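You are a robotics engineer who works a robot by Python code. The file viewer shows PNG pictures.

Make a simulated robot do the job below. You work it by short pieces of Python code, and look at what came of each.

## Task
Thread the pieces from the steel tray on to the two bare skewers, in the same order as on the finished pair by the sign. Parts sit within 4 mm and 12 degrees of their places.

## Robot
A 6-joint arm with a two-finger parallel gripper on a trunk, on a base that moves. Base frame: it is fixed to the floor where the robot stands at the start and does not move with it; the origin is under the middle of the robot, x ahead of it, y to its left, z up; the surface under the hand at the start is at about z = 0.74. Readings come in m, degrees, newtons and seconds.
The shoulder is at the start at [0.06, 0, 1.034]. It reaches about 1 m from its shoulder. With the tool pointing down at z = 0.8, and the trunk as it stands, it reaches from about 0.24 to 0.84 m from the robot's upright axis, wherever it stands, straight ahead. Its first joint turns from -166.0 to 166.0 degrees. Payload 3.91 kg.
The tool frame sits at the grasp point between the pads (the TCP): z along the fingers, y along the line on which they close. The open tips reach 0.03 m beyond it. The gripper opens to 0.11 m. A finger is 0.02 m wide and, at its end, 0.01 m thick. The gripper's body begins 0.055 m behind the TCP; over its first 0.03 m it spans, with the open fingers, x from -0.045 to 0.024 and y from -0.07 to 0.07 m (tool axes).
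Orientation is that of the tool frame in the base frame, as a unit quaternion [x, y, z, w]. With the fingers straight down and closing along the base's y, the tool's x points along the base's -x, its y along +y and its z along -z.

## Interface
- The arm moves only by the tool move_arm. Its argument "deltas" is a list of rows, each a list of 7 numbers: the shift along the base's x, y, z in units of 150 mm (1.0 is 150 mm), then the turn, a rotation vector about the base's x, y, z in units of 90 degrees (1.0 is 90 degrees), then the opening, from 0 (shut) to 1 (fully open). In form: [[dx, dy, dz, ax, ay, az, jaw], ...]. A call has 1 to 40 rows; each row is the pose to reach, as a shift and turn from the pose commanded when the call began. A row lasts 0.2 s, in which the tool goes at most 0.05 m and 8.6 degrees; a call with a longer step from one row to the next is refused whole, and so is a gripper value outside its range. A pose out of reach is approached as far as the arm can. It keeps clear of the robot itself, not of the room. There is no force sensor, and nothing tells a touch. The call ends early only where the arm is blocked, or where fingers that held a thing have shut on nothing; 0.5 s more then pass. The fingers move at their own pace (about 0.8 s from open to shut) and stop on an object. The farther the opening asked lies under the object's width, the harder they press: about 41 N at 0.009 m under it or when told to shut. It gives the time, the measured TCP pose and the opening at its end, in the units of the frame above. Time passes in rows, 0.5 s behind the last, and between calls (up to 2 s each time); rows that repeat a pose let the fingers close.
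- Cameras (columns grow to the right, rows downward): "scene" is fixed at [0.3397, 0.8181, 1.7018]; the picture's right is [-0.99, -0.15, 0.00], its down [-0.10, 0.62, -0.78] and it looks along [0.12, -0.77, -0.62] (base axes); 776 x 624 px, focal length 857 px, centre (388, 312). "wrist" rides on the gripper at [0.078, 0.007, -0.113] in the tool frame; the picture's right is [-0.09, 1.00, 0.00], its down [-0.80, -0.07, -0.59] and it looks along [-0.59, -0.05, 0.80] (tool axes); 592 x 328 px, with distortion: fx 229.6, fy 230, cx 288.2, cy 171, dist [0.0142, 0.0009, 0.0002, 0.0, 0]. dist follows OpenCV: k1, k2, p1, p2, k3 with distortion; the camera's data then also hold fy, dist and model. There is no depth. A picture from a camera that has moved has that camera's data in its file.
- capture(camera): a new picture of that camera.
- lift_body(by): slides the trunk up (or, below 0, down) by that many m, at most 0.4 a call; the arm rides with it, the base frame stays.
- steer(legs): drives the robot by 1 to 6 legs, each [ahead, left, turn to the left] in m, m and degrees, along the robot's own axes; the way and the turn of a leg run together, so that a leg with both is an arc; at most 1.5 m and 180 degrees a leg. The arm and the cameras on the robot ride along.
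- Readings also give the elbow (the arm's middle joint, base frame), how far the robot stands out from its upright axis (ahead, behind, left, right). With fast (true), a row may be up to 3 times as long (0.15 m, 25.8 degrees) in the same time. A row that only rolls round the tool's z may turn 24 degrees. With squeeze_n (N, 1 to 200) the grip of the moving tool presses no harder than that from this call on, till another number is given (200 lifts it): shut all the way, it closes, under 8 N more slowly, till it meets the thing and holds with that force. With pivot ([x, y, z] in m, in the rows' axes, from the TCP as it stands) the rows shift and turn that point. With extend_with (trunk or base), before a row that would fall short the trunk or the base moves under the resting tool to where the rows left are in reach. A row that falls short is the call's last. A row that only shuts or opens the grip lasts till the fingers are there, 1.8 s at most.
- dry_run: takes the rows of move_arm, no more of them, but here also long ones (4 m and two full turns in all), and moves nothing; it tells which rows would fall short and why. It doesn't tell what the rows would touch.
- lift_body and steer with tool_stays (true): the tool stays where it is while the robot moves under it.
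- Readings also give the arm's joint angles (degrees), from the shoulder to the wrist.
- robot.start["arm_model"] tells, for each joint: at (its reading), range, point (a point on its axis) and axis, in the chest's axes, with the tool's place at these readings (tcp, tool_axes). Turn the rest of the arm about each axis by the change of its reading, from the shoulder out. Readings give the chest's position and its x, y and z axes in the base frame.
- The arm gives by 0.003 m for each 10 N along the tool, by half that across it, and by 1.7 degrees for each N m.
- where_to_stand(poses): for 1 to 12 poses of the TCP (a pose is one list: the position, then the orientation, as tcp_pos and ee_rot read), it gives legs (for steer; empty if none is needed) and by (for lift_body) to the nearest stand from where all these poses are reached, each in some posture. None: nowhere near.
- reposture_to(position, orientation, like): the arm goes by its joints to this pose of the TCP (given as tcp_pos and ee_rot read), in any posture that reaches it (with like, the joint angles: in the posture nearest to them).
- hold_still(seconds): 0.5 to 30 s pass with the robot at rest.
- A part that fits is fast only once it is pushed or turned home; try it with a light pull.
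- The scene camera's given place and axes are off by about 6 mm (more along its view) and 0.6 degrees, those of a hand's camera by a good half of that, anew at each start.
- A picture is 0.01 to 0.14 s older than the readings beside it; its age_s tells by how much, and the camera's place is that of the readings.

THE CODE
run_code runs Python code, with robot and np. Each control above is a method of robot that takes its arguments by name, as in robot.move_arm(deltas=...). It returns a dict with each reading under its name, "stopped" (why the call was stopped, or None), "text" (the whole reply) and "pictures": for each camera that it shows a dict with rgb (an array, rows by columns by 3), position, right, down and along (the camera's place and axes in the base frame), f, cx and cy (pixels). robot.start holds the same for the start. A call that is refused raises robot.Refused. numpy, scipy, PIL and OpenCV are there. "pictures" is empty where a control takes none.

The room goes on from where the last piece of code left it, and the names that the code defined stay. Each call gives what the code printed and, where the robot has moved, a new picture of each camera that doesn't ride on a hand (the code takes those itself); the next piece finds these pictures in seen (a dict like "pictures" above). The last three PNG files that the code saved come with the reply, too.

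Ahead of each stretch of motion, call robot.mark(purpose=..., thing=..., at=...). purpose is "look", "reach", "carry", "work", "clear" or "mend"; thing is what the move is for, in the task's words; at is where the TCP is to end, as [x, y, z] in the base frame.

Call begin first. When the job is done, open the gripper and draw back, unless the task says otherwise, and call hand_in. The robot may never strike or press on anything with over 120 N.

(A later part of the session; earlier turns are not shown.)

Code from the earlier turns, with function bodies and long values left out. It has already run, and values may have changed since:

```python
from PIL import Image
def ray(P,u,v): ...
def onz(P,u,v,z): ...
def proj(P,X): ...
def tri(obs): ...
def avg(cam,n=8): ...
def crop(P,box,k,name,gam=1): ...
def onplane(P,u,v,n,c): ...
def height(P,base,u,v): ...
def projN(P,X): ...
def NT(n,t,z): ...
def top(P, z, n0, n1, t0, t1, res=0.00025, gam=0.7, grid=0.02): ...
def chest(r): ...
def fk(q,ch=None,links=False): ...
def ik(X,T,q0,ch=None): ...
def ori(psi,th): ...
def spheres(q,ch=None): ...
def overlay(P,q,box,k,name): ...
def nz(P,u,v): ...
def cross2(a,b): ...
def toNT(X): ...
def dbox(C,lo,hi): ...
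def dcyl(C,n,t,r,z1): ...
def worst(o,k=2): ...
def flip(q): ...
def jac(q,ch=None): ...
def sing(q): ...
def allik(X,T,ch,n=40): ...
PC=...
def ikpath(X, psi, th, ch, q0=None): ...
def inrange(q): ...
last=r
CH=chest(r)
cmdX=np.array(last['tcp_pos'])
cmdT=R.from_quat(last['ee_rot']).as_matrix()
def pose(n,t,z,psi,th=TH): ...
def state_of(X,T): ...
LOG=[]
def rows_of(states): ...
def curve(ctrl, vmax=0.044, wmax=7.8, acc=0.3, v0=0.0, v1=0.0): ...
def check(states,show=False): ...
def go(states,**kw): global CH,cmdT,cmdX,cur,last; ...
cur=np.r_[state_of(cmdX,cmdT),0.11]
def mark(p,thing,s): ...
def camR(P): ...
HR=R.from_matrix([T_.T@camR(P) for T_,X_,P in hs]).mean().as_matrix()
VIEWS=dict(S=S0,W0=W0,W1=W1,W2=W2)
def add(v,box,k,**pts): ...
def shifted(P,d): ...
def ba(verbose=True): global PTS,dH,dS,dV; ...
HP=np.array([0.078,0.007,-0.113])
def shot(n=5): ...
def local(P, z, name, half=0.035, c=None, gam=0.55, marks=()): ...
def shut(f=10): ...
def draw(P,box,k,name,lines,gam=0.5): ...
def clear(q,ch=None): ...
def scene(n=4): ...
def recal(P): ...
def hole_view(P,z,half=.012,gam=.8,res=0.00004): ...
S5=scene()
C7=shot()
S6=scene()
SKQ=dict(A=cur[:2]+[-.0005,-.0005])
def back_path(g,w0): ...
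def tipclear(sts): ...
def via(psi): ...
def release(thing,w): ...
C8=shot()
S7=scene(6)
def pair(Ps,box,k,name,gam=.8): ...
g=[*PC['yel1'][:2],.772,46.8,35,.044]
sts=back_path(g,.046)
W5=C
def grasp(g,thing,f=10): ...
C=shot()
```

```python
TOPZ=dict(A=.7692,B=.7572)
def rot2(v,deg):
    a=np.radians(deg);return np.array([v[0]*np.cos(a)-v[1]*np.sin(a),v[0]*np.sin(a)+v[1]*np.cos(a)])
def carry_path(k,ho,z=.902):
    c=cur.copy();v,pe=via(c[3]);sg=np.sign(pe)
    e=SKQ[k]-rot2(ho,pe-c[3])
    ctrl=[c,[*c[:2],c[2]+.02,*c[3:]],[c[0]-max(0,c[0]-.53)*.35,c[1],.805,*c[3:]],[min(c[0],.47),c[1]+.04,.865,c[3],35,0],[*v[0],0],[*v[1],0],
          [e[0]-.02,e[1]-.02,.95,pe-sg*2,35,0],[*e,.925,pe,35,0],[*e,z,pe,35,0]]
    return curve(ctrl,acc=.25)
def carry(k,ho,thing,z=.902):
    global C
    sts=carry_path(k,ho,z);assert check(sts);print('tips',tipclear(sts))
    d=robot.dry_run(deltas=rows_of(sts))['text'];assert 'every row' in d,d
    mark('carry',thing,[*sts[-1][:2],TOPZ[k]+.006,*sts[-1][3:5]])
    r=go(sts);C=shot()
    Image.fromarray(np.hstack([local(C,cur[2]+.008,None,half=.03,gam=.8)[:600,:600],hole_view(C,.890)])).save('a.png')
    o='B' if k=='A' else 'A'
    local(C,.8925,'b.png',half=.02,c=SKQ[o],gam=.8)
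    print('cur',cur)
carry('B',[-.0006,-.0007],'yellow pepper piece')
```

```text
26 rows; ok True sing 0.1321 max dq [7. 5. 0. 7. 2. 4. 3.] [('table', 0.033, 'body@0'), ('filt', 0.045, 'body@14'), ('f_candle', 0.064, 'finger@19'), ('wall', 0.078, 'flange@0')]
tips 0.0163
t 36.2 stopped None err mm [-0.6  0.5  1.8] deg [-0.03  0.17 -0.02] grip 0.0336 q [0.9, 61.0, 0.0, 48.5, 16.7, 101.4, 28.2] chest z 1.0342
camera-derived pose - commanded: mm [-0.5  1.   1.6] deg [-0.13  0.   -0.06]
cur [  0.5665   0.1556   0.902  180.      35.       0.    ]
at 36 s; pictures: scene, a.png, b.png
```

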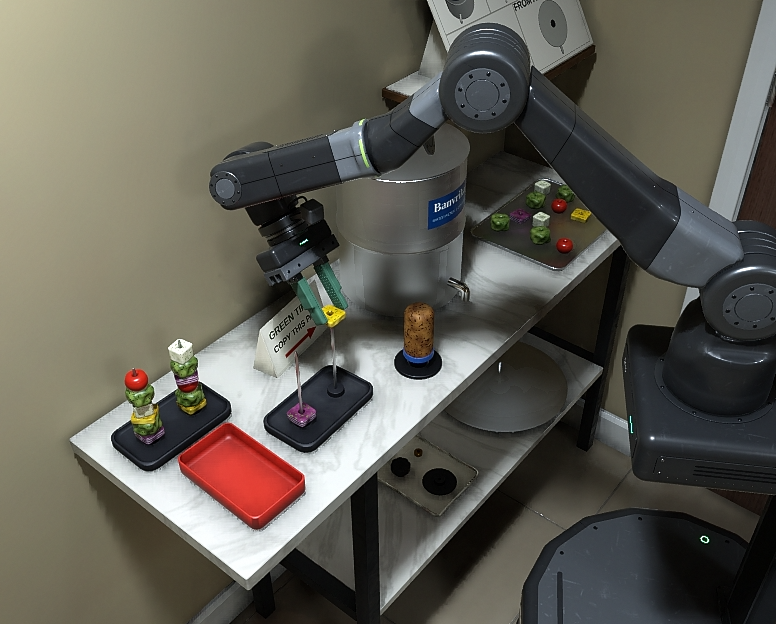

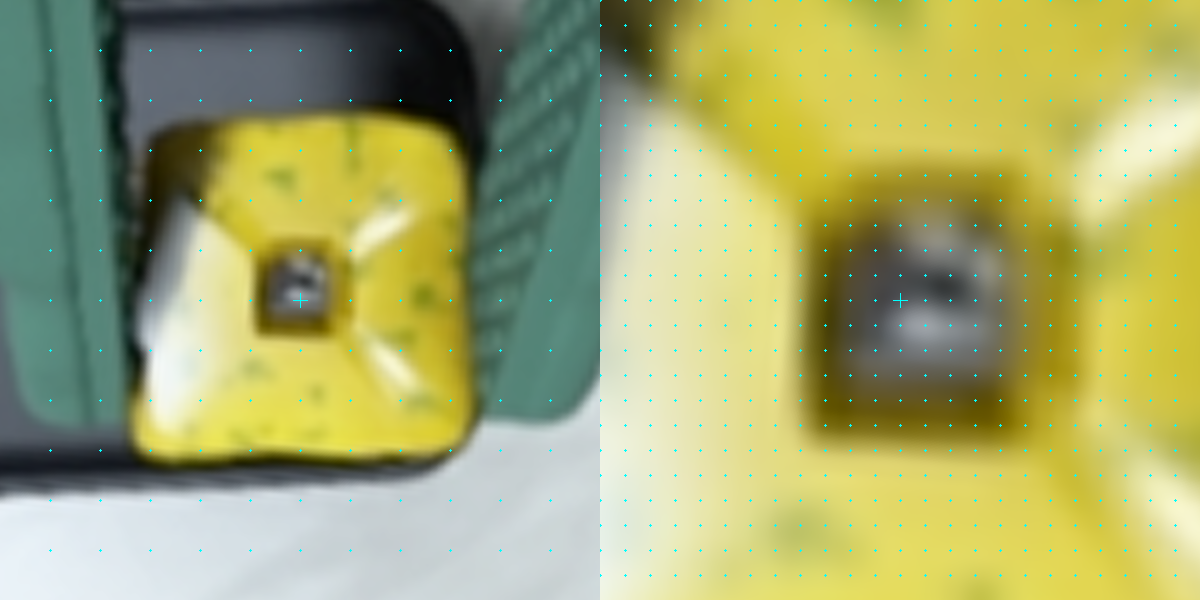

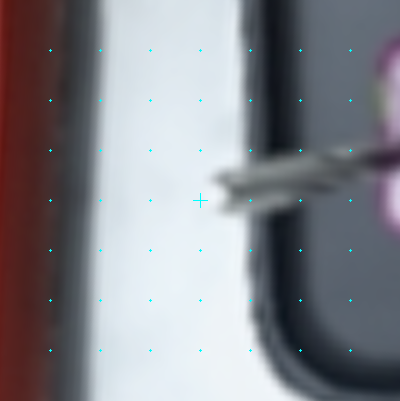

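```python
def thread(k,d,below,thing,gap=.002):
    global C,Sb
    g=cur.copy();g[:2]+=d;z1=TOPZ[k]+below+gap;z=cur[2];zs=[];v=.002
    while True:
        slow=z-below>.880
        v=min(v+.003,.007 if slow else .019,max(.002,np.sqrt(2*.006*(z-z1))-.003))
        z-=v
        if z<=z1+.0005:zs.append(z1);break
        zs.append(z)
    sts=[np.r_[g[:2],z,g[3:]] for z in zs];assert check(sts)
    mark('work',thing,sts[-1]);r=go(sts);C=shot();Sb=scene()
    Image.fromarray(np.hstack([local(C,cur[2]+.008,None,half=.03,gam=.8)[:600,:600],hole_view(C,.891)])).save('a.png')
    return r
r=thread('B',[-.0005,-.0009],.0035,'yellow pepper piece')
pair([Sb],(230,280,380,450),6,'b.png')
```

```text
12 rows; ok True sing 0.1283 max dq [0. 2. 0. 0. 0. 2. 0.] [('B', 0.025, 'body@8'), ('sign', 0.031, 'body@11'), ('A', 0.035, 'body@8'), ('table', 0.045, 'body@11')]
t 39.1 stopped None err mm [ 0.6 -0.2  0.2] deg [-0.03  0.17 -0.02] grip 0.0336 q [1.0, 72.9, 0.0, 48.5, 16.3, 90.0, 24.7] chest z 1.0342
camera-derived pose - commanded: mm [-0.4 -0.4  1.5] deg [-0.13  0.05 -0.19]
at 39 s; pictures: scene, a.png, b.png
```

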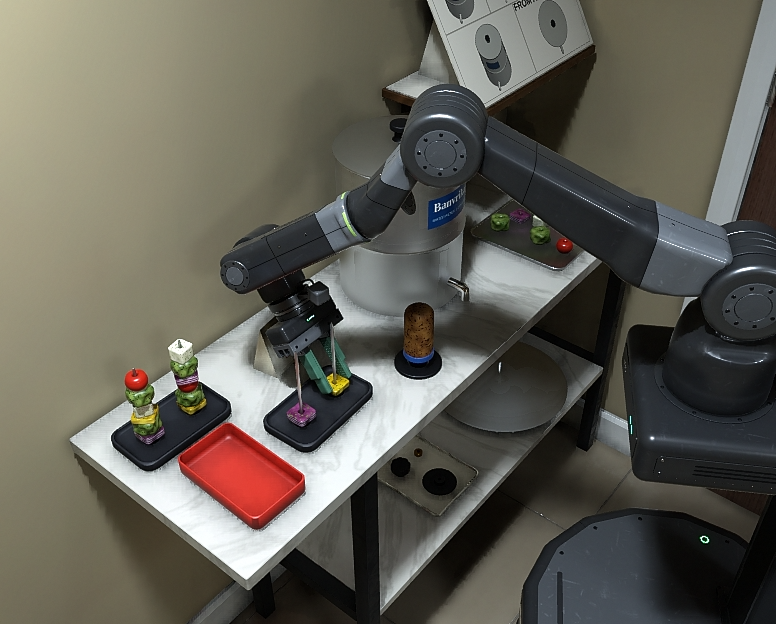

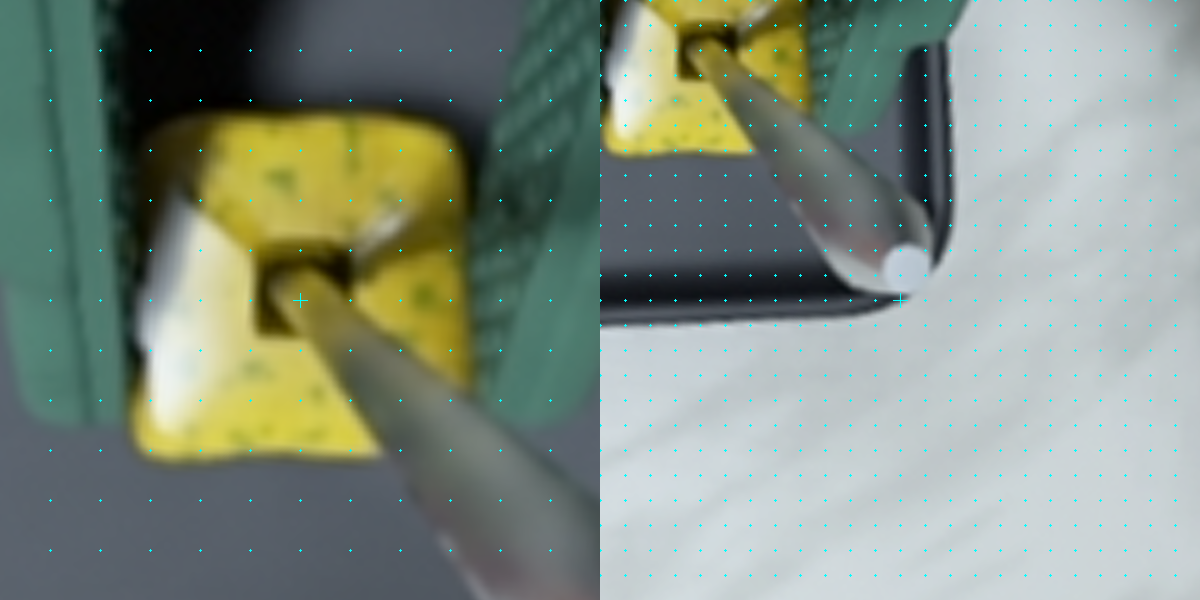

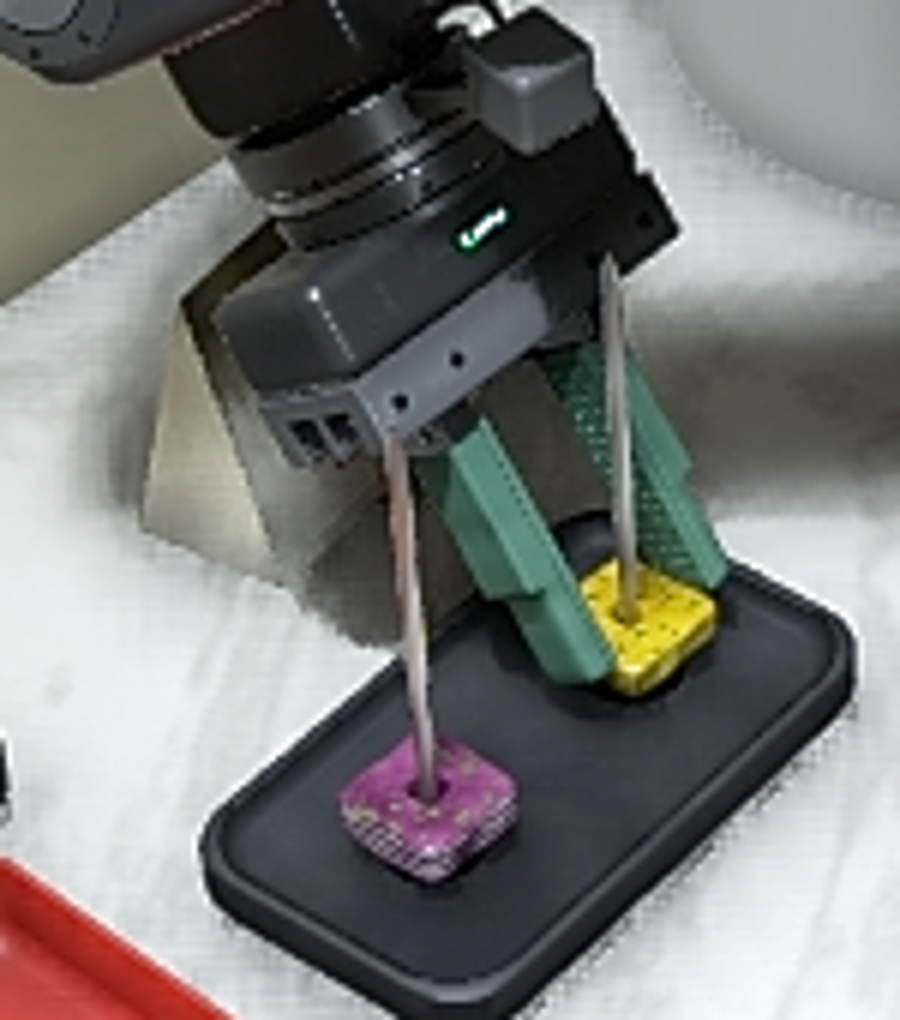

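```python
SKQ['B']=np.array([.5672,.1544]);SK=dict(SKQ)
r=release('yellow pepper piece',.048)
Sa=scene(6);pair([Sb,Sa,S5],(310,355,360,405),10,'a.png')
def bacam(v): return shifted(shifted(VIEWS[v],dV[v]),dH)
rowsI=[]
for v in ('W5','W1'):
    rowsI.append(np.hstack([local(bacam(v),.756,None,half=.028,c=PC[n_][:2],gam=.7)[:560,:560] for n_ in ('g1','g2','g3','g4')]))
Image.fromarray(np.vstack(rowsI)).resize((1680,840)).save('b.png')
for n_,ps in (('g1',(-108,-95,-18,-10,72)),('g2',(-55,-45,35,45)),('g3',(-105,-90,-15,0)),('g4',(-100,-90,-10))):
  for psi in ps:
    for z in (.745,.782):
        X,T=pose(*PC[n_][:2],z,psi);q,e=ikpath(X,psi,35,CH);o=clear(q);o.pop('table');print(n_,psi,z,q.round(0),e<1e-5,sing(q),worst(o,2))
```

```text
t 39.6 stopped None err mm [ 0.7 -0.5  0.4] deg [-0.03  0.17 -0.02] grip 0.0476 q [1.1, 72.9, 0.0, 48.4, 16.3, 90.1, 24.7] chest z 1.0342
g1 -108 0.745 [ 47.  64.   0.  90. -57.  43. -40.] True 0.0856 [('filt', 0.011, 'wrist'), ('shelf', 0.031, 'flange')]
g1 -108 0.782 [ 46.  60.   0.  90. -54.  45. -44.] True 0.0917 [('shelf', 0.001, 'flange'), ('filt', 0.006, 'wrist')]
g1 -95 0.745 [ 49.  63.   0.  96. -73.  35. -37.] True 0.0669 [('filt', 0.028, 'flange'), ('shelf', 0.049, 'flange')]
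g1 -95 0.782 [ 48.  58.   0.  97. -68.  37. -43.] True 0.0707 [('shelf', 0.028, 'flange'), ('filt', 0.028, 'flange')]
g1 -18 0.745 [70. 57.  0. 91. 95. 12. 67.] True 0.0251 [('shelf', 0.111, 'cam'), ('filt', 0.13, 'body')]
g1 -18 0.782 [67. 52.  0. 92. 78. 11. 87.] True 0.0267 [('shelf', 0.087, 'cam'), ('filt', 0.13, 'body')]
g1 -10 0.745 [70. 57.  0. 90. 84. 17. 70.] True 0.0379 [('shelf', 0.111, 'cam'), ('filt', 0.139, 'body')]
g1 -10 0.782 [69. 52.  0. 91. 73. 17. 84.] True 0.0404 [('shelf', 0.087, 'cam'), ('filt', 0.139, 'body')]
g1 72 0.745 [71. 68.  0. 63. 35. 69. 49.] True 0.1465 [('shelf', 0.031, 'wrist'), ('wall', 0.113, 'flange')]
g1 72 0.782 [71. 64.  0. 64. 34. 71. 50.] True 0.1485 [('shelf', 0.017, 'wrist'), ('wall', 0.113, 'flange')]
g2 -55 0.745 [  56.   63.    0.   94. -118.   18.  -36.] True 0.0436 [('filt', 0.039, 'wrist'), ('shelf', 0.052, 'wrist')]
g2 -55 0.782 [  55.   59.    0.   96. -108.   18.  -45.] True 0.0389 [('shelf', 0.026, 'wrist'), ('filt', 0.04, 'wrist')]
g2 -45 0.745 [  61.   62.    0.   94. -142.   13.  -25.] True 0.0393 [('filt', 0.047, 'body'), ('shelf', 0.064, 'wrist')]
g2 -45 0.782 [  60.   58.    0.   96. -133.   12.  -34.] True 0.0333 [('shelf', 0.04, 'cam'), ('filt', 0.047, 'body')]
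g2 35 0.745 [66. 66.  0. 66. 48. 47. 75.] True 0.1202 [('shelf', 0.012, 'wrist'), ('f_filt', 0.116, 'finger')]
g2 35 0.782 [66. 62.  0. 68. 46. 49. 78.] True 0.1248 [('shelf', -0.003, 'wrist'), ('f_filt', 0.116, 'finger')]
g2 45 0.745 [67. 67.  0. 62. 45. 54. 70.] True 0.1335 [('shelf', 0.004, 'wrist'), ('f_filt', 0.119, 'finger')]
g2 45 0.782 [67. 64.  0. 63. 43. 56. 73.] True 0.137 [('shelf', -0.016, 'wrist'), ('f_filt', 0.119, 'finger')]
g3 -105 0.745 [ 54.  72.   0.  66. -49.  48. -62.] True 0.0929 [('shelf', 0.014, 'fore'), ('filt', 0.044, 'wrist')]
g3 -105 0.782 [ 53.  69.   0.  67. -48.  50. -65.] True 0.0973 [('shelf', -0.013, 'flange'), ('filt', 0.042, 'wrist')]
g3 -90 0.745 [ 56.  70.   0.  75. -61.  36. -64.] True 0.0693 [('shelf', 0.024, 'flange'), ('filt', 0.061, 'wrist')]
g3 -90 0.782 [ 55.  66.   0.  75. -58.  38. -68.] True 0.074 [('shelf', -0.013, 'flange'), ('filt', 0.057, 'wrist')]
g3 -15 0.745 [ 69.  64.   0.  70.  47.  19. 115.] True 0.0531 [('shelf', 0.036, 'wrist'), ('wall', 0.118, 'body')]
g3 -15 0.782 [ 69.  60.   0.  72.  42.  20. 121.] True 0.058 [('shelf', 0.026, 'wrist'), ('wall', 0.118, 'body')]
g3 0 0.745 [72. 66.  0. 66. 49. 30. 99.] True 0.0817 [('shelf', 0.039, 'wrist'), ('wall', 0.105, 'body')]
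g3 0 0.782 [ 72.  62.   0.  67.  46.  32. 103.] True 0.0866 [('shelf', 0.031, 'wrist'), ('wall', 0.105, 'body')]
g4 -100 0.745 [ 61.  72.   0.  68. -55.  41. -67.] True 0.0786 [('shelf', 0.025, 'flange'), ('wall', 0.108, 'cam')]
g4 -100 0.782 [ 61.  68.   0.  69. -52.  43. -71.] True 0.0833 [('shelf', -0.011, 'flange'), ('wall', 0.108, 'cam')]
g4 -90 0.745 [ 63.  70.   0.  74. -64.  33. -68.] True 0.0619 [('shelf', 0.033, 'flange'), ('wall', 0.107, 'cam')]
g4 -90 0.782 [ 62.  66.   0.  74. -59.  34. -73.] True 0.0664 [('shelf', 0.003, 'flange'), ('wall', 0.107, 'cam')]
g4 -10 0.745 [ 77.  67.   0.  64.  47.  28. 106.] True 0.0774 [('wall', 0.049, 'body'), ('shelf', 0.069, 'wrist')]
g4 -10 0.782 [ 77.  63.   0.  65.  43.  30. 110.] True 0.0823 [('wall', 0.049, 'body'), ('shelf', 0.057, 'cam')]
at 40 s; pictures: scene, a.png, b.png
```

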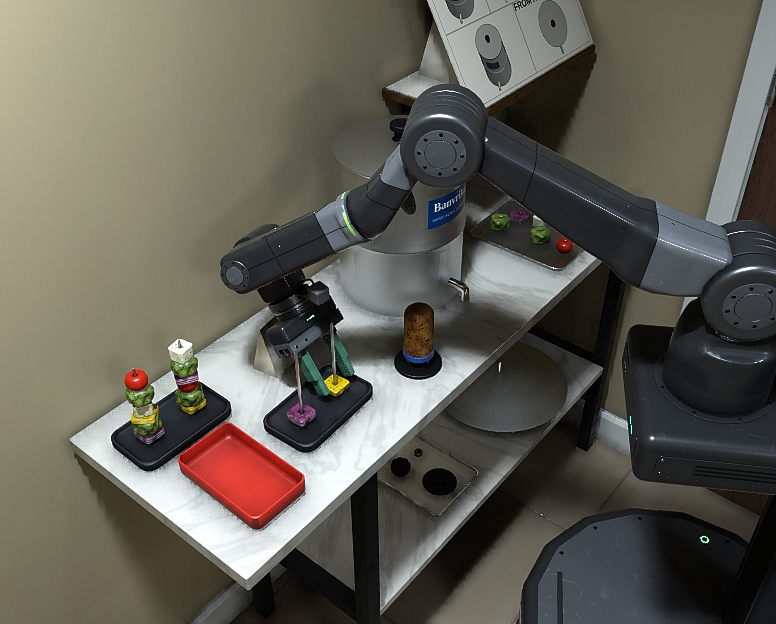

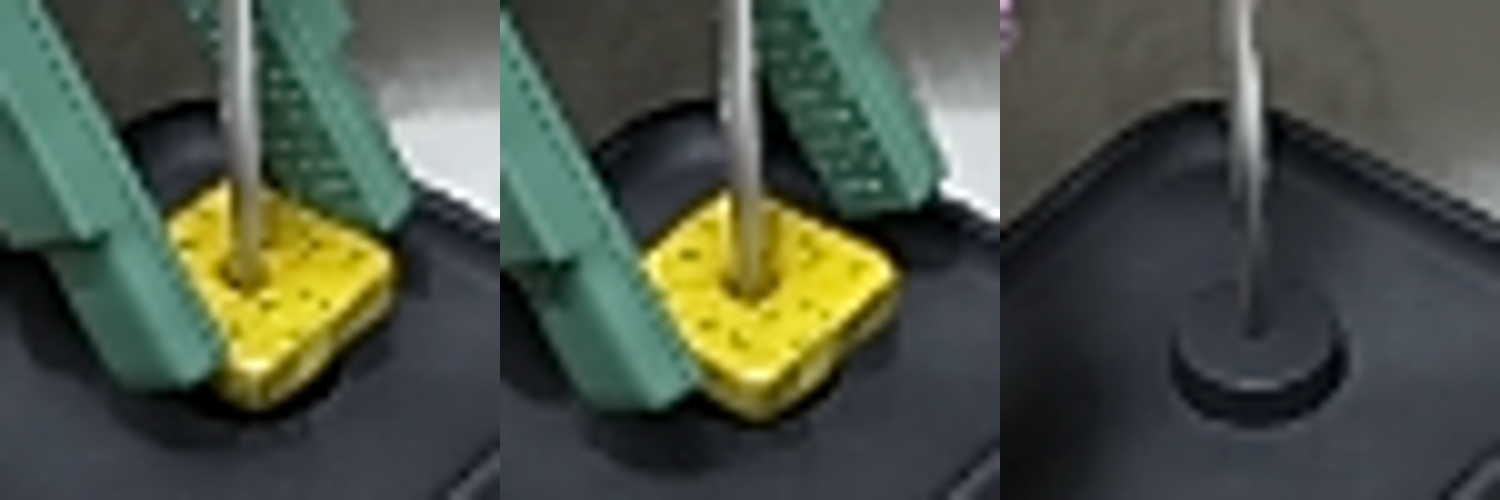

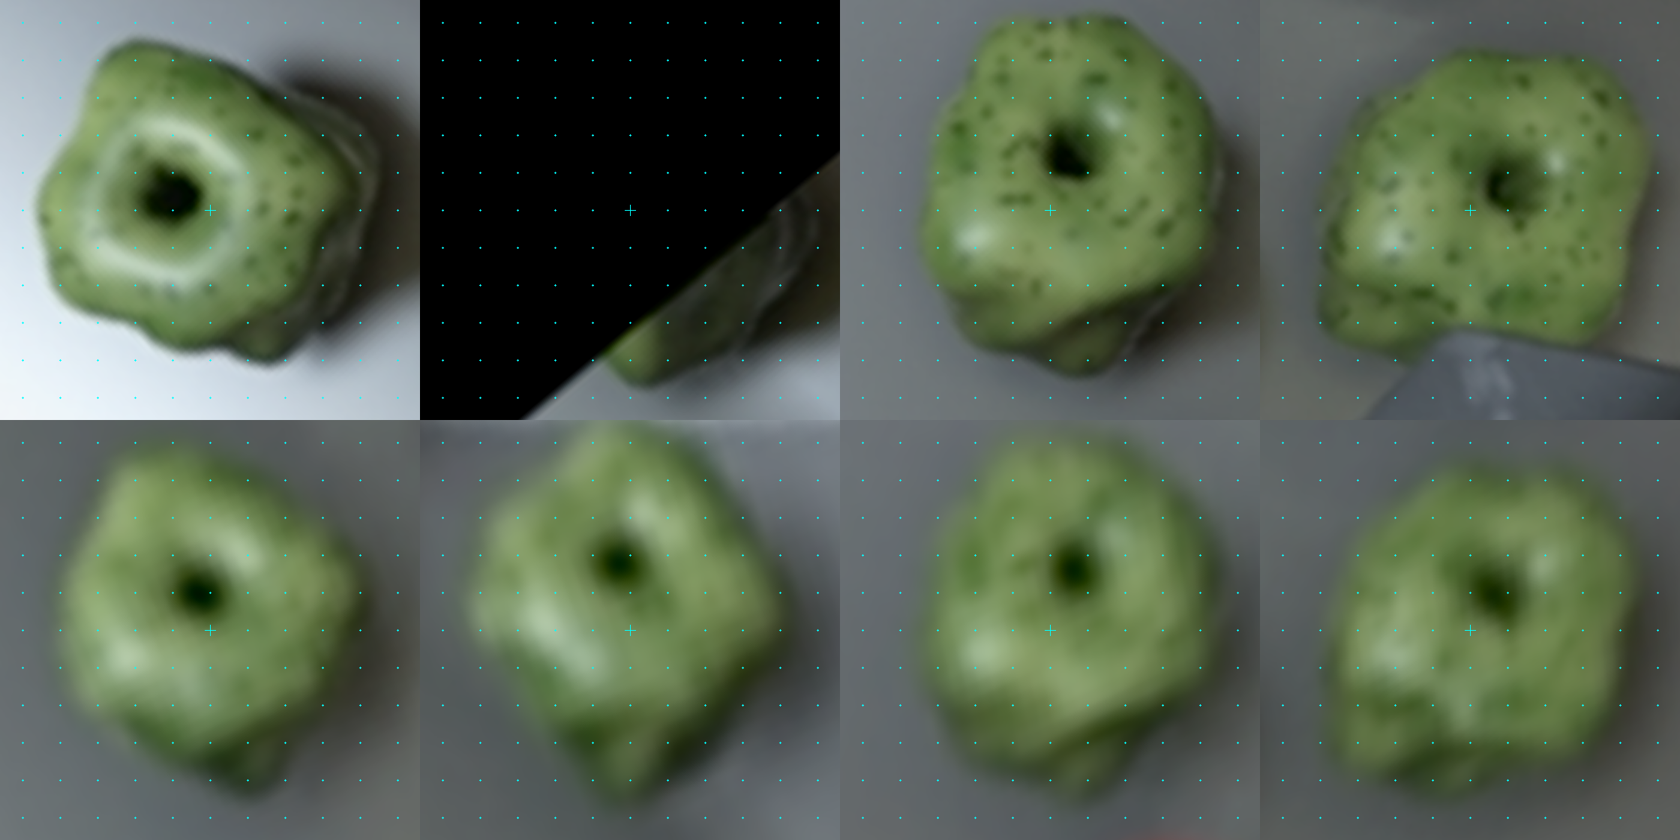

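```python
TOPZ['B']=.768
SHP=dict(red1=None,red2=None,yel2=(.017,4),pur1=(.017,-7),whi1=(.013,-2),whi2=(.013,-9),g1=(.018,-23),g2=(.018,38),g3=(.018,-15),g4=(.018,-10))
left=set(SHP)
def fingerclear(sts,skip=None):
    out={}
    for s in sts:
        if s[2]>.80:continue
        X,T=pose(*s[:5]);hw=max(s[5],.03)/2
        F=toNT(np.array([X+T@[x,sg*(hw+d*(.0105 if z>.0101 else .017)),z] for x in np.linspace(-.01,.01,5) for sg in (-1,1) for d in (0,.5,1) for z in np.arange(.03,-.021,-.005)]))
        for n_ in left:
            if n_==skip:continue
            c=PC[n_];d=F-c
            if SHP[n_] is None: e=np.hypot(np.maximum(np.hypot(d[:,0],d[:,1])-.003,0),F[:,2]-.754)-.0125
            else:
                a,b=rot2(d[:,:2].T,-SHP[n_][1]);h=SHP[n_][0]-.003
                e=np.linalg.norm(np.maximum(np.c_[np.abs(a)-h,np.abs(b)-h,d[:,2]+.003],0),axis=1)-.003
            out[n_]=min(out.get(n_,9),e.min())
        e=np.hypot(np.maximum(np.min([F[:,0]-.458,.658-F[:,0],F[:,1]+.637,-.375-F[:,1]],0),0),np.maximum(F[:,2]-.751,0));out['rim']=min(out.get('rim',9),e.min())
    return [(k,round(float(v)*1000,1)) for k,v in sorted(out.items(),key=lambda kv:kv[1])[:4]]
g=[*PC['g2'][:2],.778,-54,35,.048]
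sts=back_path(g,.048);check(sts,True);print(fingerclear(sts),fingerclear([[*g[:2],.745,*g[3:]]]))
print(robot.dry_run(deltas=rows_of(sts))['text'])
```

```text
0 [   0.566    0.155    0.773 -180.      35.       0.048] [ 1. 72.  0. 49. 16. 91. 25.] 0.1291 [('B', 0.023, 'body'), ('A', 0.032, 'body')]
1 [   0.566    0.155    0.796 -180.      35.       0.048] [ 1. 70.  0. 49. 16. 92. 25.] 0.1304 [('B', 0.023, 'body'), ('A', 0.032, 'body')]
2 [   0.566    0.155    0.831 -179.996   35.       0.048] [ 1. 67.  0. 50. 16. 95. 26.] 0.132 [('B', 0.033, 'body'), ('A', 0.041, 'body')]
3 [   0.566    0.154    0.873 -179.973   35.       0.048] [ 1. 63.  0. 49. 16. 99. 27.] 0.1331 [('B', 0.066, 'body'), ('A', 0.071, 'body')]
4 [   0.564    0.153    0.916 -179.811   35.       0.048] [  1.  60.   0.  49.  17. 102.  28.] 0.134 [('f_candle', 0.09, 'finger'), ('B', 0.099, 'body')]
5 [   0.545    0.133    0.945 -176.846   35.       0.048] [  1.  55.   0.  54.  15. 103.  25.] 0.1426 [('f_candle', 0.087, 'finger'), ('filt', 0.101, 'body')]
6 [   0.518    0.105    0.95  -169.363   35.       0.048] [  1.  51.   0.  62.  11. 101.  18.] 0.1533 [('f_candle', 0.071, 'finger'), ('filt', 0.091, 'body')]
7 [   0.495    0.08     0.95  -161.783   35.       0.048] [ 0. 48.  0. 68.  7. 98. 11.] 0.1614 [('f_candle', 0.063, 'finger'), ('filt', 0.085, 'body')]
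8 [   0.475    0.053    0.949 -154.203   35.       0.048] [-0. 45.  0. 75.  3. 95.  4.] 0.1681 [('f_candle', 0.061, 'finger'), ('filt', 0.081, 'body')]
9 [   0.457    0.024    0.947 -146.623   35.       0.048] [-1. 42.  0. 82. -1. 91. -2.] 0.1733 [('f_candle', 0.061, 'finger'), ('filt', 0.076, 'body')]
10 [   0.44    -0.01     0.945 -139.043   35.       0.048] [-0. 39.  0. 89. -6. 87. -8.] 0.1764 [('f_candle', 0.069, 'finger'), ('filt', 0.071, 'body')]
11 [   0.427   -0.05     0.942 -131.524   35.       0.048] [  1.  36.   0.  96. -11.  81. -15.] 0.1763 [('filt', 0.064, 'body'), ('f_candle', 0.089, 'finger')]
12 [   0.418   -0.092    0.939 -124.527   35.       0.048] [  4.  34.   0. 102. -17.  76. -21.] 0.1714 [('filt', 0.058, 'body'), ('f_filt', 0.097, 'finger')]
13 [   0.413   -0.135    0.935 -117.711   35.       0.048] [  8.  32.   0. 108. -23.  70. -26.] 0.1609 [('filt', 0.054, 'body'), ('f_filt', 0.095, 'finger')]
14 [   0.412   -0.178    0.931 -110.587   35.       0.048] [ 13.  31.   0. 113. -30.  63. -31.] 0.1442 [('filt', 0.054, 'body'), ('f_filt', 0.096, 'finger')]
15 [   0.414   -0.219    0.924 -103.016   35.       0.048] [ 18.  30.   0. 117. -39.  56. -36.] 0.1224 [('filt', 0.058, 'body'), ('f_filt', 0.101, 'finger')]
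16 [  0.419  -0.253   0.917 -95.436  35.      0.048] [ 24.  30.   0. 121. -48.  49. -39.] 0.0994 [('filt', 0.064, 'body'), ('f_filt', 0.106, 'finger')]
17 [  0.427  -0.281   0.909 -87.856  35.      0.048] [ 31.  31.   0. 123. -60.  41. -41.] 0.078 [('filt', 0.071, 'body'), ('f_filt', 0.112, 'finger')]
18 [  0.438  -0.307   0.899 -80.276  35.      0.048] [ 38.  32.   0. 125. -73.  35. -40.] 0.0609 [('filt', 0.076, 'body'), ('shelf', 0.114, 'body')]
19 [  0.453  -0.33    0.888 -72.696  35.      0.048] [ 45.  34.   0. 125. -90.  29. -38.] 0.0501 [('filt', 0.08, 'body'), ('shelf', 0.11, 'body')]
20 [  0.474  -0.354   0.873 -65.115  35.      0.048] [  53.   38.    0.  123. -107.   24.  -34.] 0.0451 [('filt', 0.082, 'body'), ('shelf', 0.103, 'body')]
21 [  0.505  -0.378   0.854 -58.978  35.      0.048] [  58.   42.    0.  117. -120.   20.  -32.] 0.0432 [('filt', 0.077, 'body'), ('shelf', 0.094, 'body')]
22 [  0.538  -0.396   0.834 -55.756  35.      0.048] [  59.   47.    0.  111. -124.   18.  -33.] 0.0417 [('filt', 0.068, 'body'), ('shelf', 0.068, 'cam')]
23 [  0.573  -0.408   0.813 -54.377  35.      0.048] [  59.   52.    0.  105. -121.   17.  -36.] 0.0403 [('shelf', 0.041, 'cam'), ('filt', 0.057, 'body')]
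24 [  0.601  -0.413   0.795 -54.04   35.      0.048] [  57.   56.    0.  100. -117.   17.  -39.] 0.0394 [('shelf', 0.033, 'cam'), ('filt', 0.049, 'body')]
25 [  0.619  -0.415   0.783 -54.001  35.      0.048] [  56.   58.    0.   97. -113.   17.  -42.] 0.039 [('shelf', 0.034, 'wrist'), ('filt', 0.043, 'body')]
26 [  0.626  -0.415   0.778 -54.     35.      0.048] [  55.   59.    0.   96. -112.   17.  -43.] 0.0389 [('shelf', 0.03, 'wrist'), ('filt', 0.041, 'body')]
27 rows; ok True sing 0.0389 max dq [ 8.  5.  0.  8. 18.  7.  7.] [('B', 0.023, 'body@1'), ('shelf', 0.03, 'wrist@26'), ('A', 0.032, 'body@1'), ('sign', 0.033, 'body@0')]
[('g2', 11.4), ('rim', 22.3), ('pur1', 30.4), ('g1', 30.9)] [('rim', 1.4), ('g2', 5.5), ('pur1', 6.5), ('g1', 18.8)]
every row is in reach
at 40 s; pictures: scene
```

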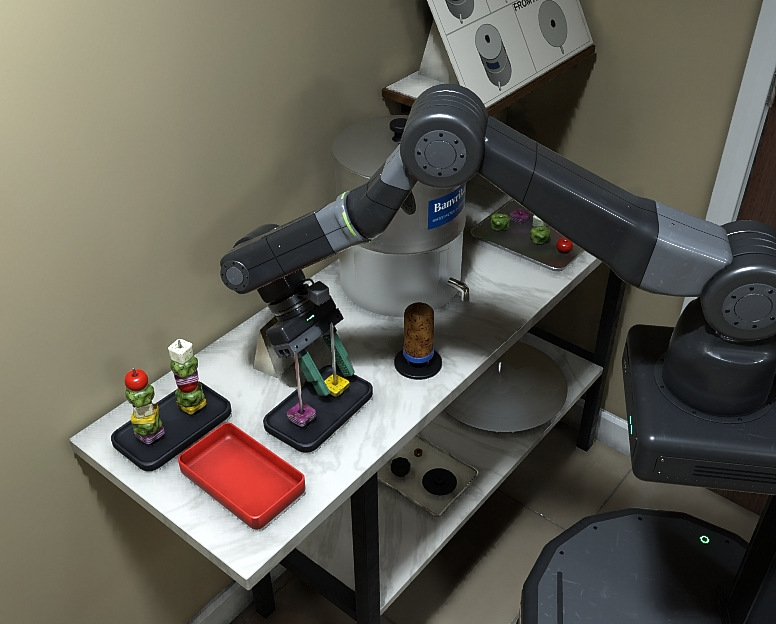

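```python
def approach(n_,psi,w,thing,z=.779):
    global C
    g=[*(PC[n_][:2]+[.001,-.001]),z,psi,35,w]
    sts=back_path(g,cur[5]);assert check(sts);print('tips',tipclear(sts),'way',fingerclear(sts),'grip',fingerclear([[*PC[n_][:2],.745,*g[3:]]]))
    d=robot.dry_run(deltas=rows_of(sts))['text'];assert 'every row' in d,d
    mark('reach',thing,[*g[:2],.745,*g[3:]])
    r=go(sts,squeeze_n=200);C=shot();print('cur',cur)
    Image.fromarray(np.hstack([local(C,PC[n_][2],None)[:700,:700],local(C,.753,None)[:700,:700]])).save('a.png');crop(C,(0,0,592,328),2.5,'b.png',0.6)
approach('g2',-54,.0445,'green piece')
```

```text
27 rows; ok True sing 0.0386 max dq [ 8.  5.  0.  8. 17.  7.  7.] [('B', 0.023, 'body@1'), ('shelf', 0.029, 'wrist@26'), ('A', 0.032, 'body@1'), ('sign', 0.033, 'body@0')]
tips 0.0219 way [('g2', 11.2), ('rim', 22.3), ('pur1', 30.9), ('g1', 32.7)] grip [('rim', 2.6), ('g2', 3.8), ('pur1', 7.6), ('g1', 20.0)]
t 45.6 stopped None err mm [-2.2  2.8  2.9] deg [ 0.08  0.12 -0.15] grip 0.0447 q [54.8, 58.4, 0.0, 96.5, -109.8, 17.6, -44.3] chest z 1.0336
camera-derived pose - commanded: mm [-1.8  3.2  3.4] deg [ 0.03  0.07 -0.24]
cur [  0.6271  -0.416    0.779  -54.      35.       0.0445]
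at 46 s; pictures: scene, a.png, b.png
```

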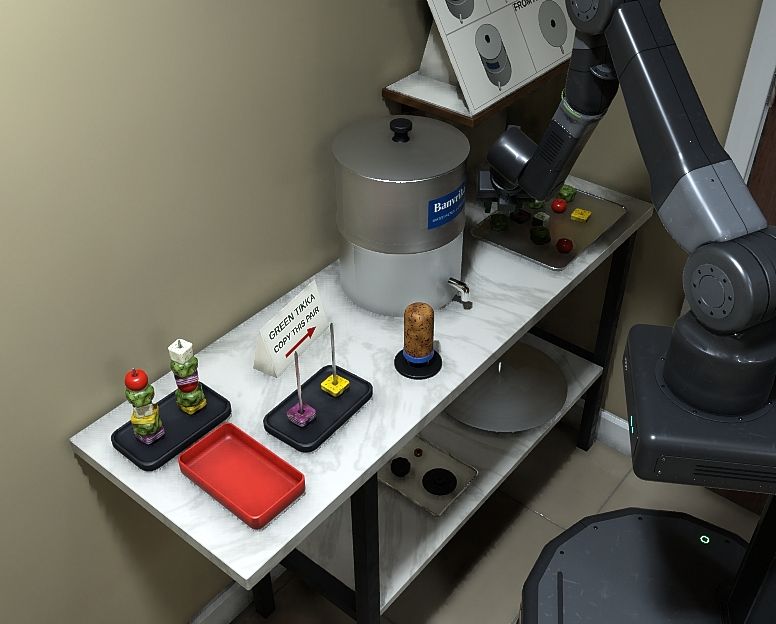

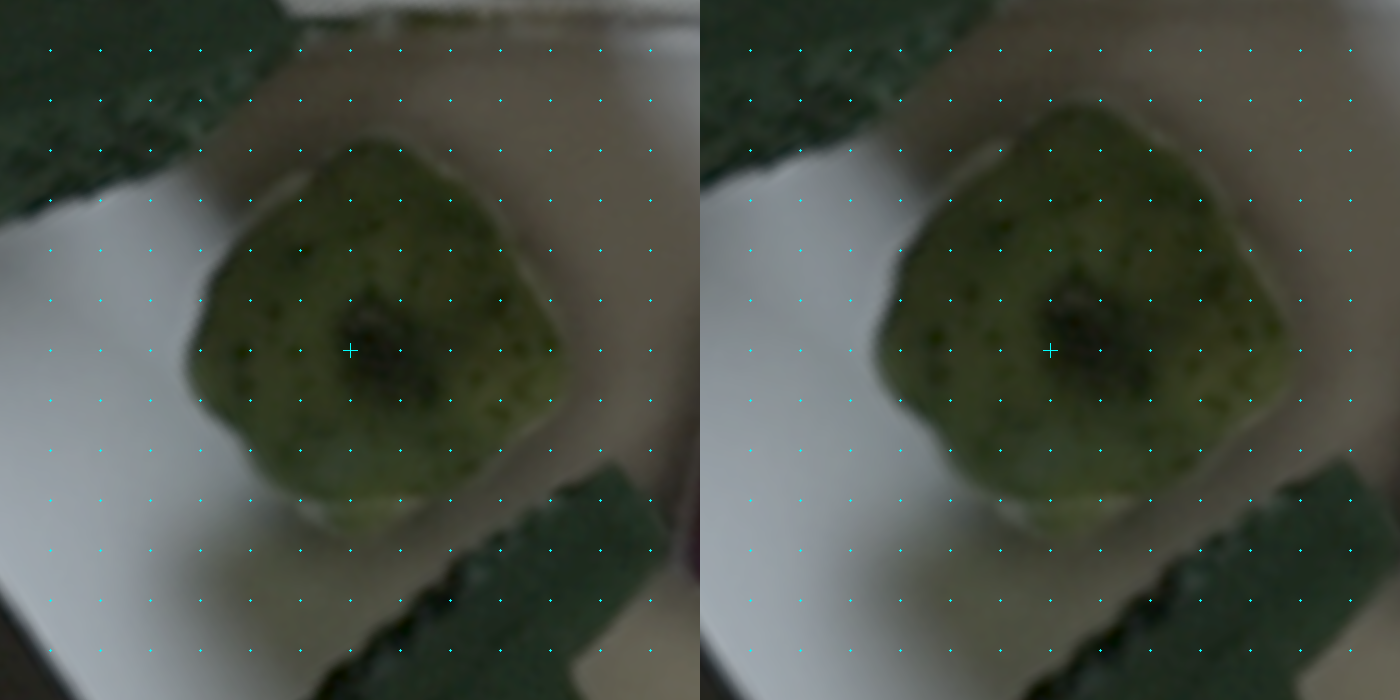

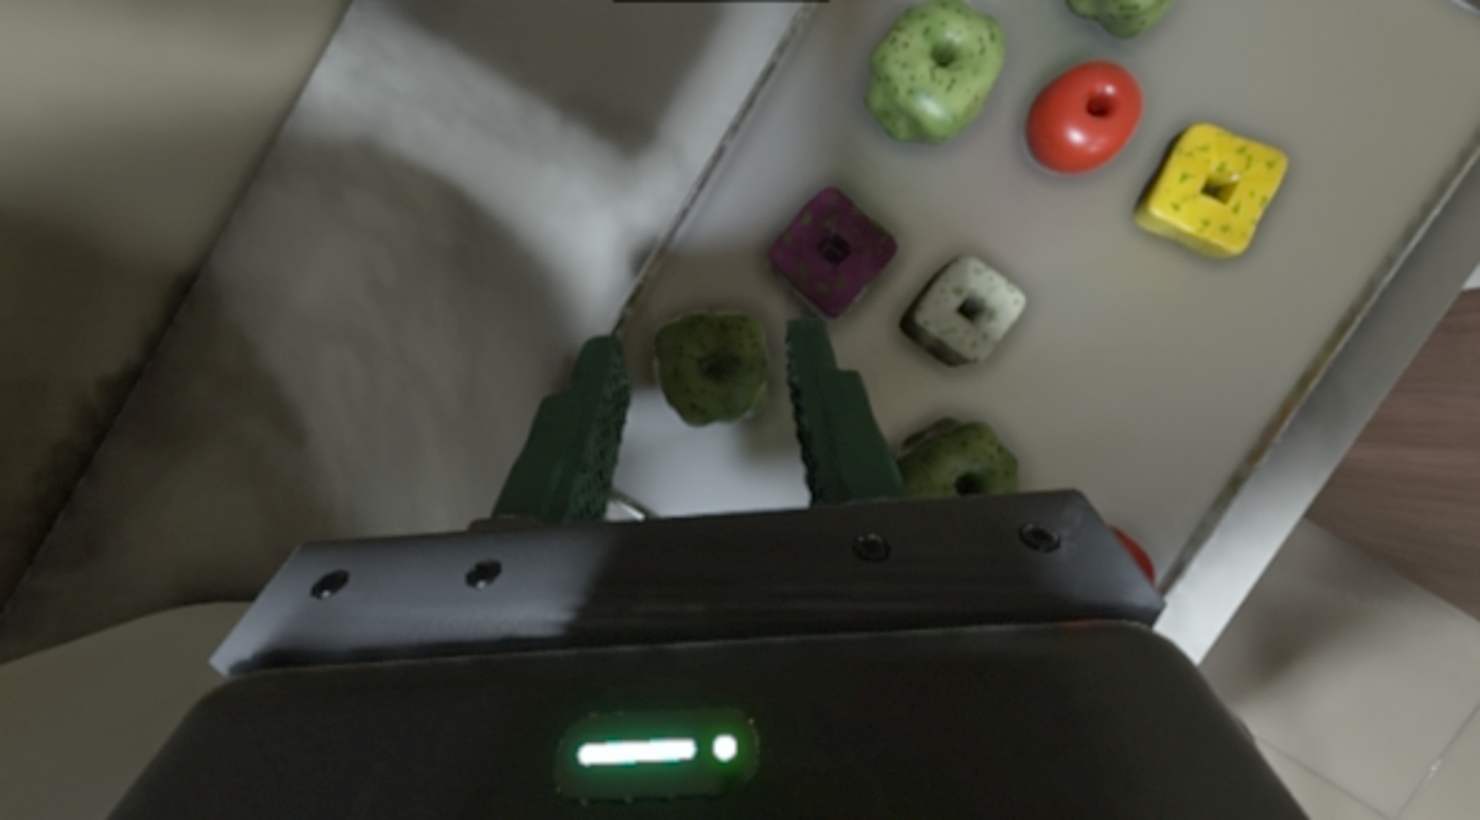

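```python
def take(n_,d,psi,thing,z=.7435,f=10):
    global C,below
    g=[cur[0]+d[0],cur[1]+d[1],z,psi,35,cur[5]]
    r=grasp(g,thing,f);left.discard(n_);C=shot()
    ez=(LOG[-1][1][2]+(C['raw']['position']-camR(C['raw'])@HR.T@HP-cmdX)[2])/2
    below=z+ez-.7420;print('below',round(below,4))
    Image.fromarray(np.hstack([local(C,PC[n_][2]-ez,None,half=.03)[:600,:600],hole_view(C,PC[n_][2]-ez-.002,gam=.5)])).save('a.png')
take('g2',[.0005,-.0013],-53.5,'green piece')
```

```text
6 rows; ok True sing 0.039 max dq [1. 2. 0. 1. 3. 0. 3.] [('table', 0.026, 'body@4'), ('shelf', 0.031, 'wrist@0'), ('filt', 0.042, 'body@0'), ('f_filt', 0.091, 'finger@0')]
t 48.0 stopped None err mm [ 0.2  0.5 -0.1] deg [-0.02  0.14 -0.17] grip 0.0353 q [56.4, 63.0, 0.0, 94.5, -120.2, 18.1, -35.4] chest z 1.0336
camera-derived pose - commanded: mm [-1.2  0.7  1.7] deg [-0.02  0.21 -0.26]
below 0.0023
at 48 s; pictures: scene, a.png
```

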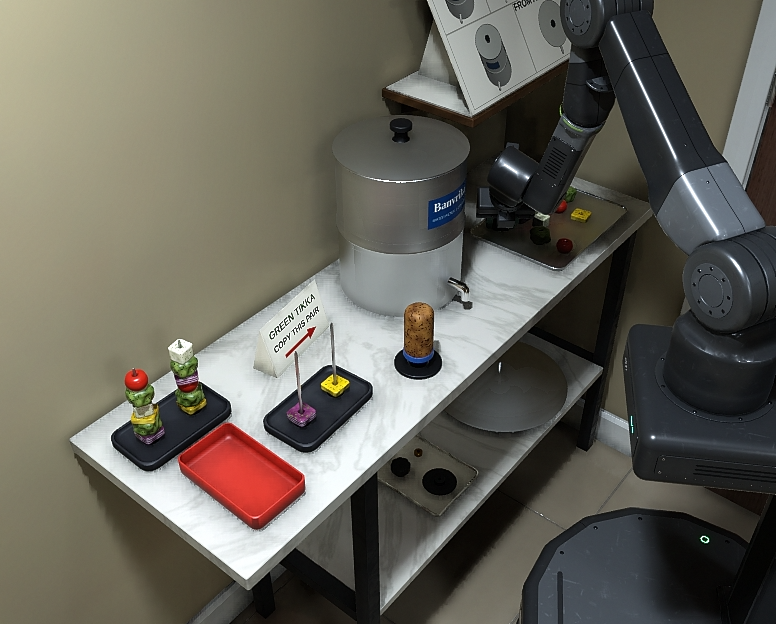

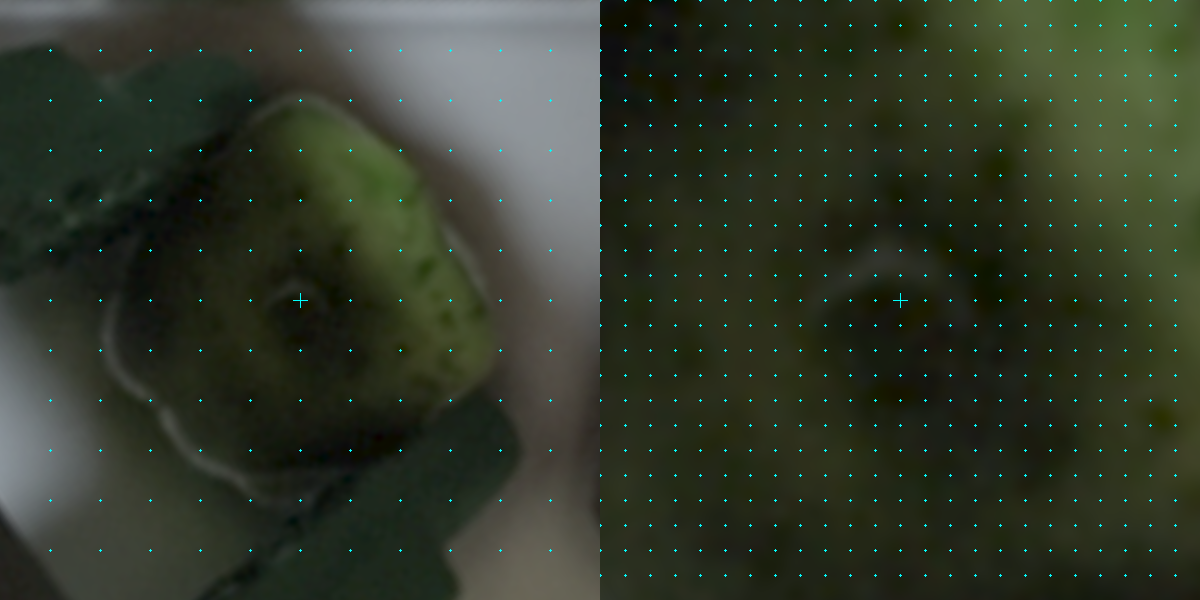

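```python
_check=check
def check(states,show=False):
    ok=_check(states,show);q=np.array(last['joint angles']);m=9
    for s in states:
        q,e=ik(*pose(*s[:5]),q);m=min(m,*[v[0] for v in clear(q).values()])
    return ok and m>.015
carry('B',[-.0008,0],'green piece')
pair([scene()],(280,270,380,410),7,'c.png')
```

```text
25 rows; ok True sing 0.0402 max dq [ 8.  5.  0.  7. 18.  7.  7.] [('table', 0.033, 'body@0'), ('shelf', 0.039, 'cam@2'), ('filt', 0.043, 'body@0'), ('f_candle', 0.058, 'finger@18')]
tips 0.0172
t 53.7 stopped None err mm [-1.3  1.9 -0.4] deg [-0.32  0.13 -0.19] grip 0.0355 q [1.0, 60.9, 0.0, 48.7, 16.6, 101.4, 28.4] chest z 1.0342
camera-derived pose - commanded: mm [-2.4  1.6  0.8] deg [-0.3   0.02 -0.22]
cur [   0.5667    0.1538    0.902  -180.       35.        0.    ]
at 54 s; pictures: scene, a.png, b.png, c.png
```

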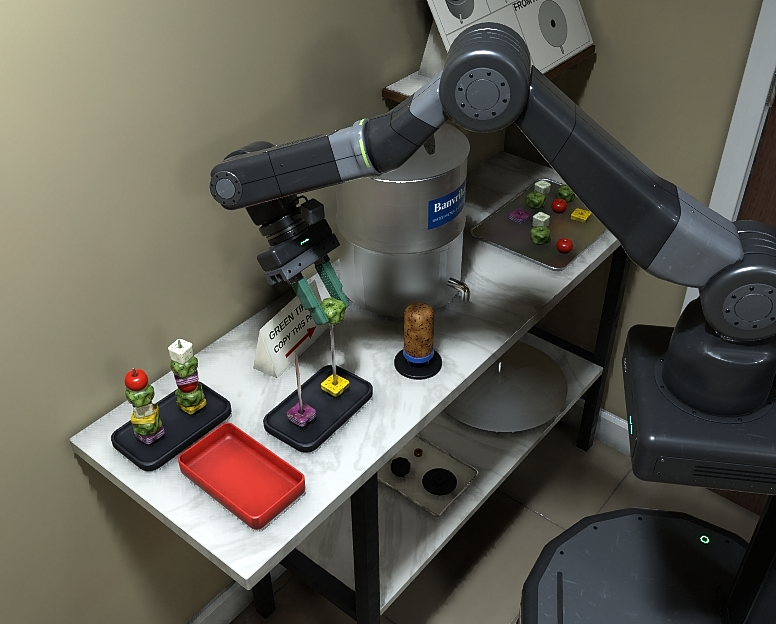

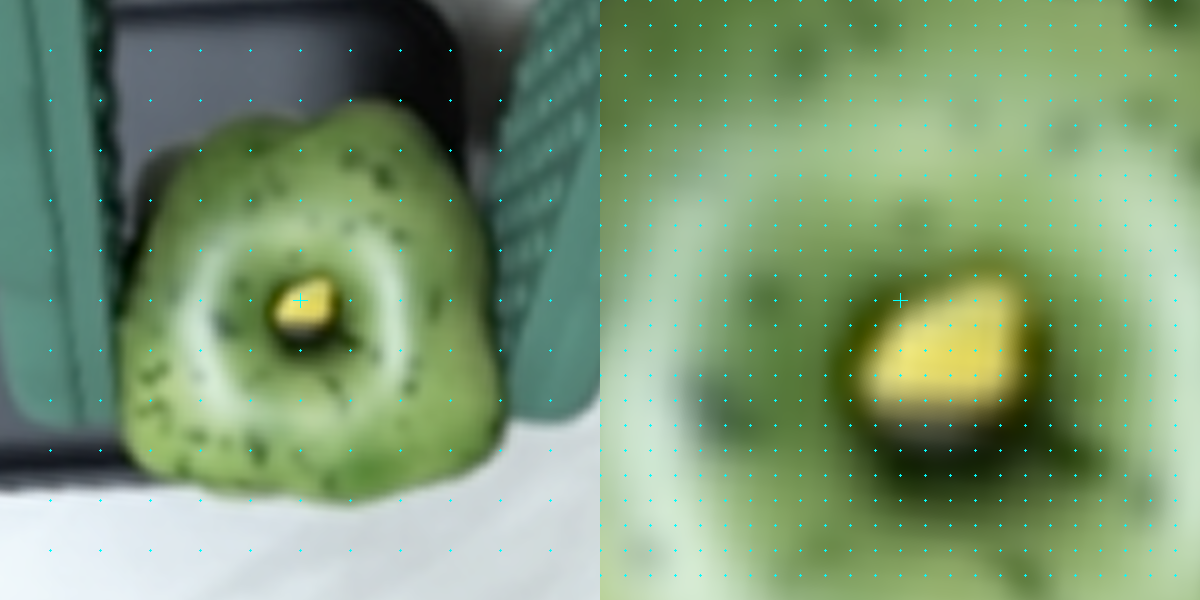

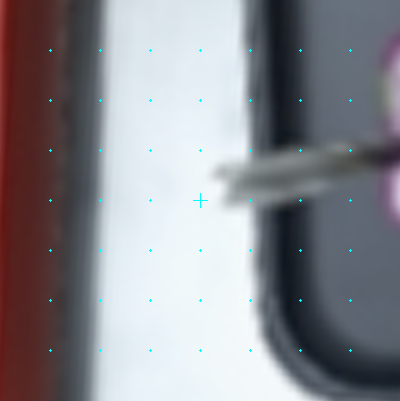

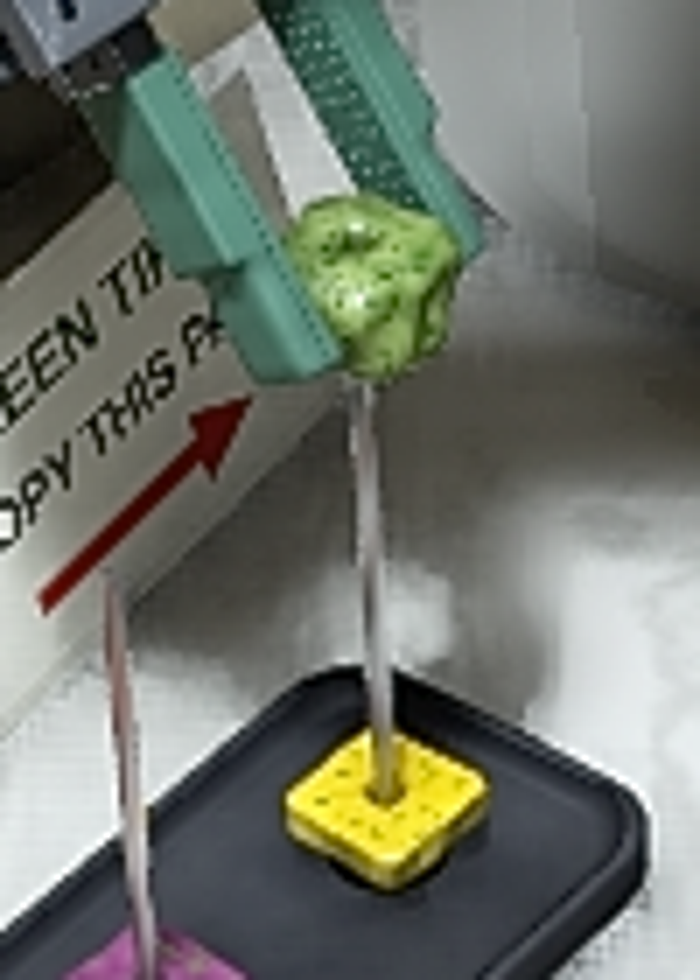

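```python
def thread(k,d,below,thing,gap=.002,d2=None):
    global C,Sb
    g=cur.copy();z1=TOPZ[k]+below+gap;z=cur[2];zs=[];v=-.001;d=np.array(d);d2=d if d2 is None else np.array(d2)
    while True:
        slow=z-below>.880
        v=min(v+.003,.007 if slow else .019,max(.002,np.sqrt(2*.006*(z-z1))-.003))
        z-=v
        if z<=z1+.0005:zs.append(z1);break
        zs.append(z)
    sts=[np.r_[g[:2]+d+(d2-d)*np.clip((i-1)/5,0,1),z,g[3:]] for i,z in enumerate(zs)];assert check(sts)
    mark('work',thing,sts[-1]);r=go(sts);C=shot();Sb=scene();print('cur',cur)
    Image.fromarray(np.hstack([local(C,cur[2]+.008,None,half=.03,gam=.8)[:600,:600],hole_view(C,.891)])).save('a.png')
    pair([Sb],(230,280,380,450),6,'b.png')
    return r
r=thread('B',[.0017,.0001],below,'green piece',d2=[.0013,.0005])
```

```text
12 rows; ok True sing 0.1285 max dq [0. 2. 0. 0. 0. 2. 1.] [('B', 0.025, 'body@9'), ('sign', 0.03, 'body@11'), ('A', 0.034, 'body@9'), ('table', 0.055, 'body@11')]
t 56.4 stopped None err mm [ 0.1 -0.3  2.4] deg [-0.04  0.06 -0.13] grip 0.0355 q [1.2, 72.0, 0.0, 48.5, 16.3, 90.9, 24.9] chest z 1.0342
camera-derived pose - commanded: mm [-1.9  0.1  3.7] deg [-0.   -0.09 -0.2 ]
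cur [   0.568     0.1543    0.7723 -180.       35.        0.    ]
at 56 s; pictures: scene, a.png, b.png
```

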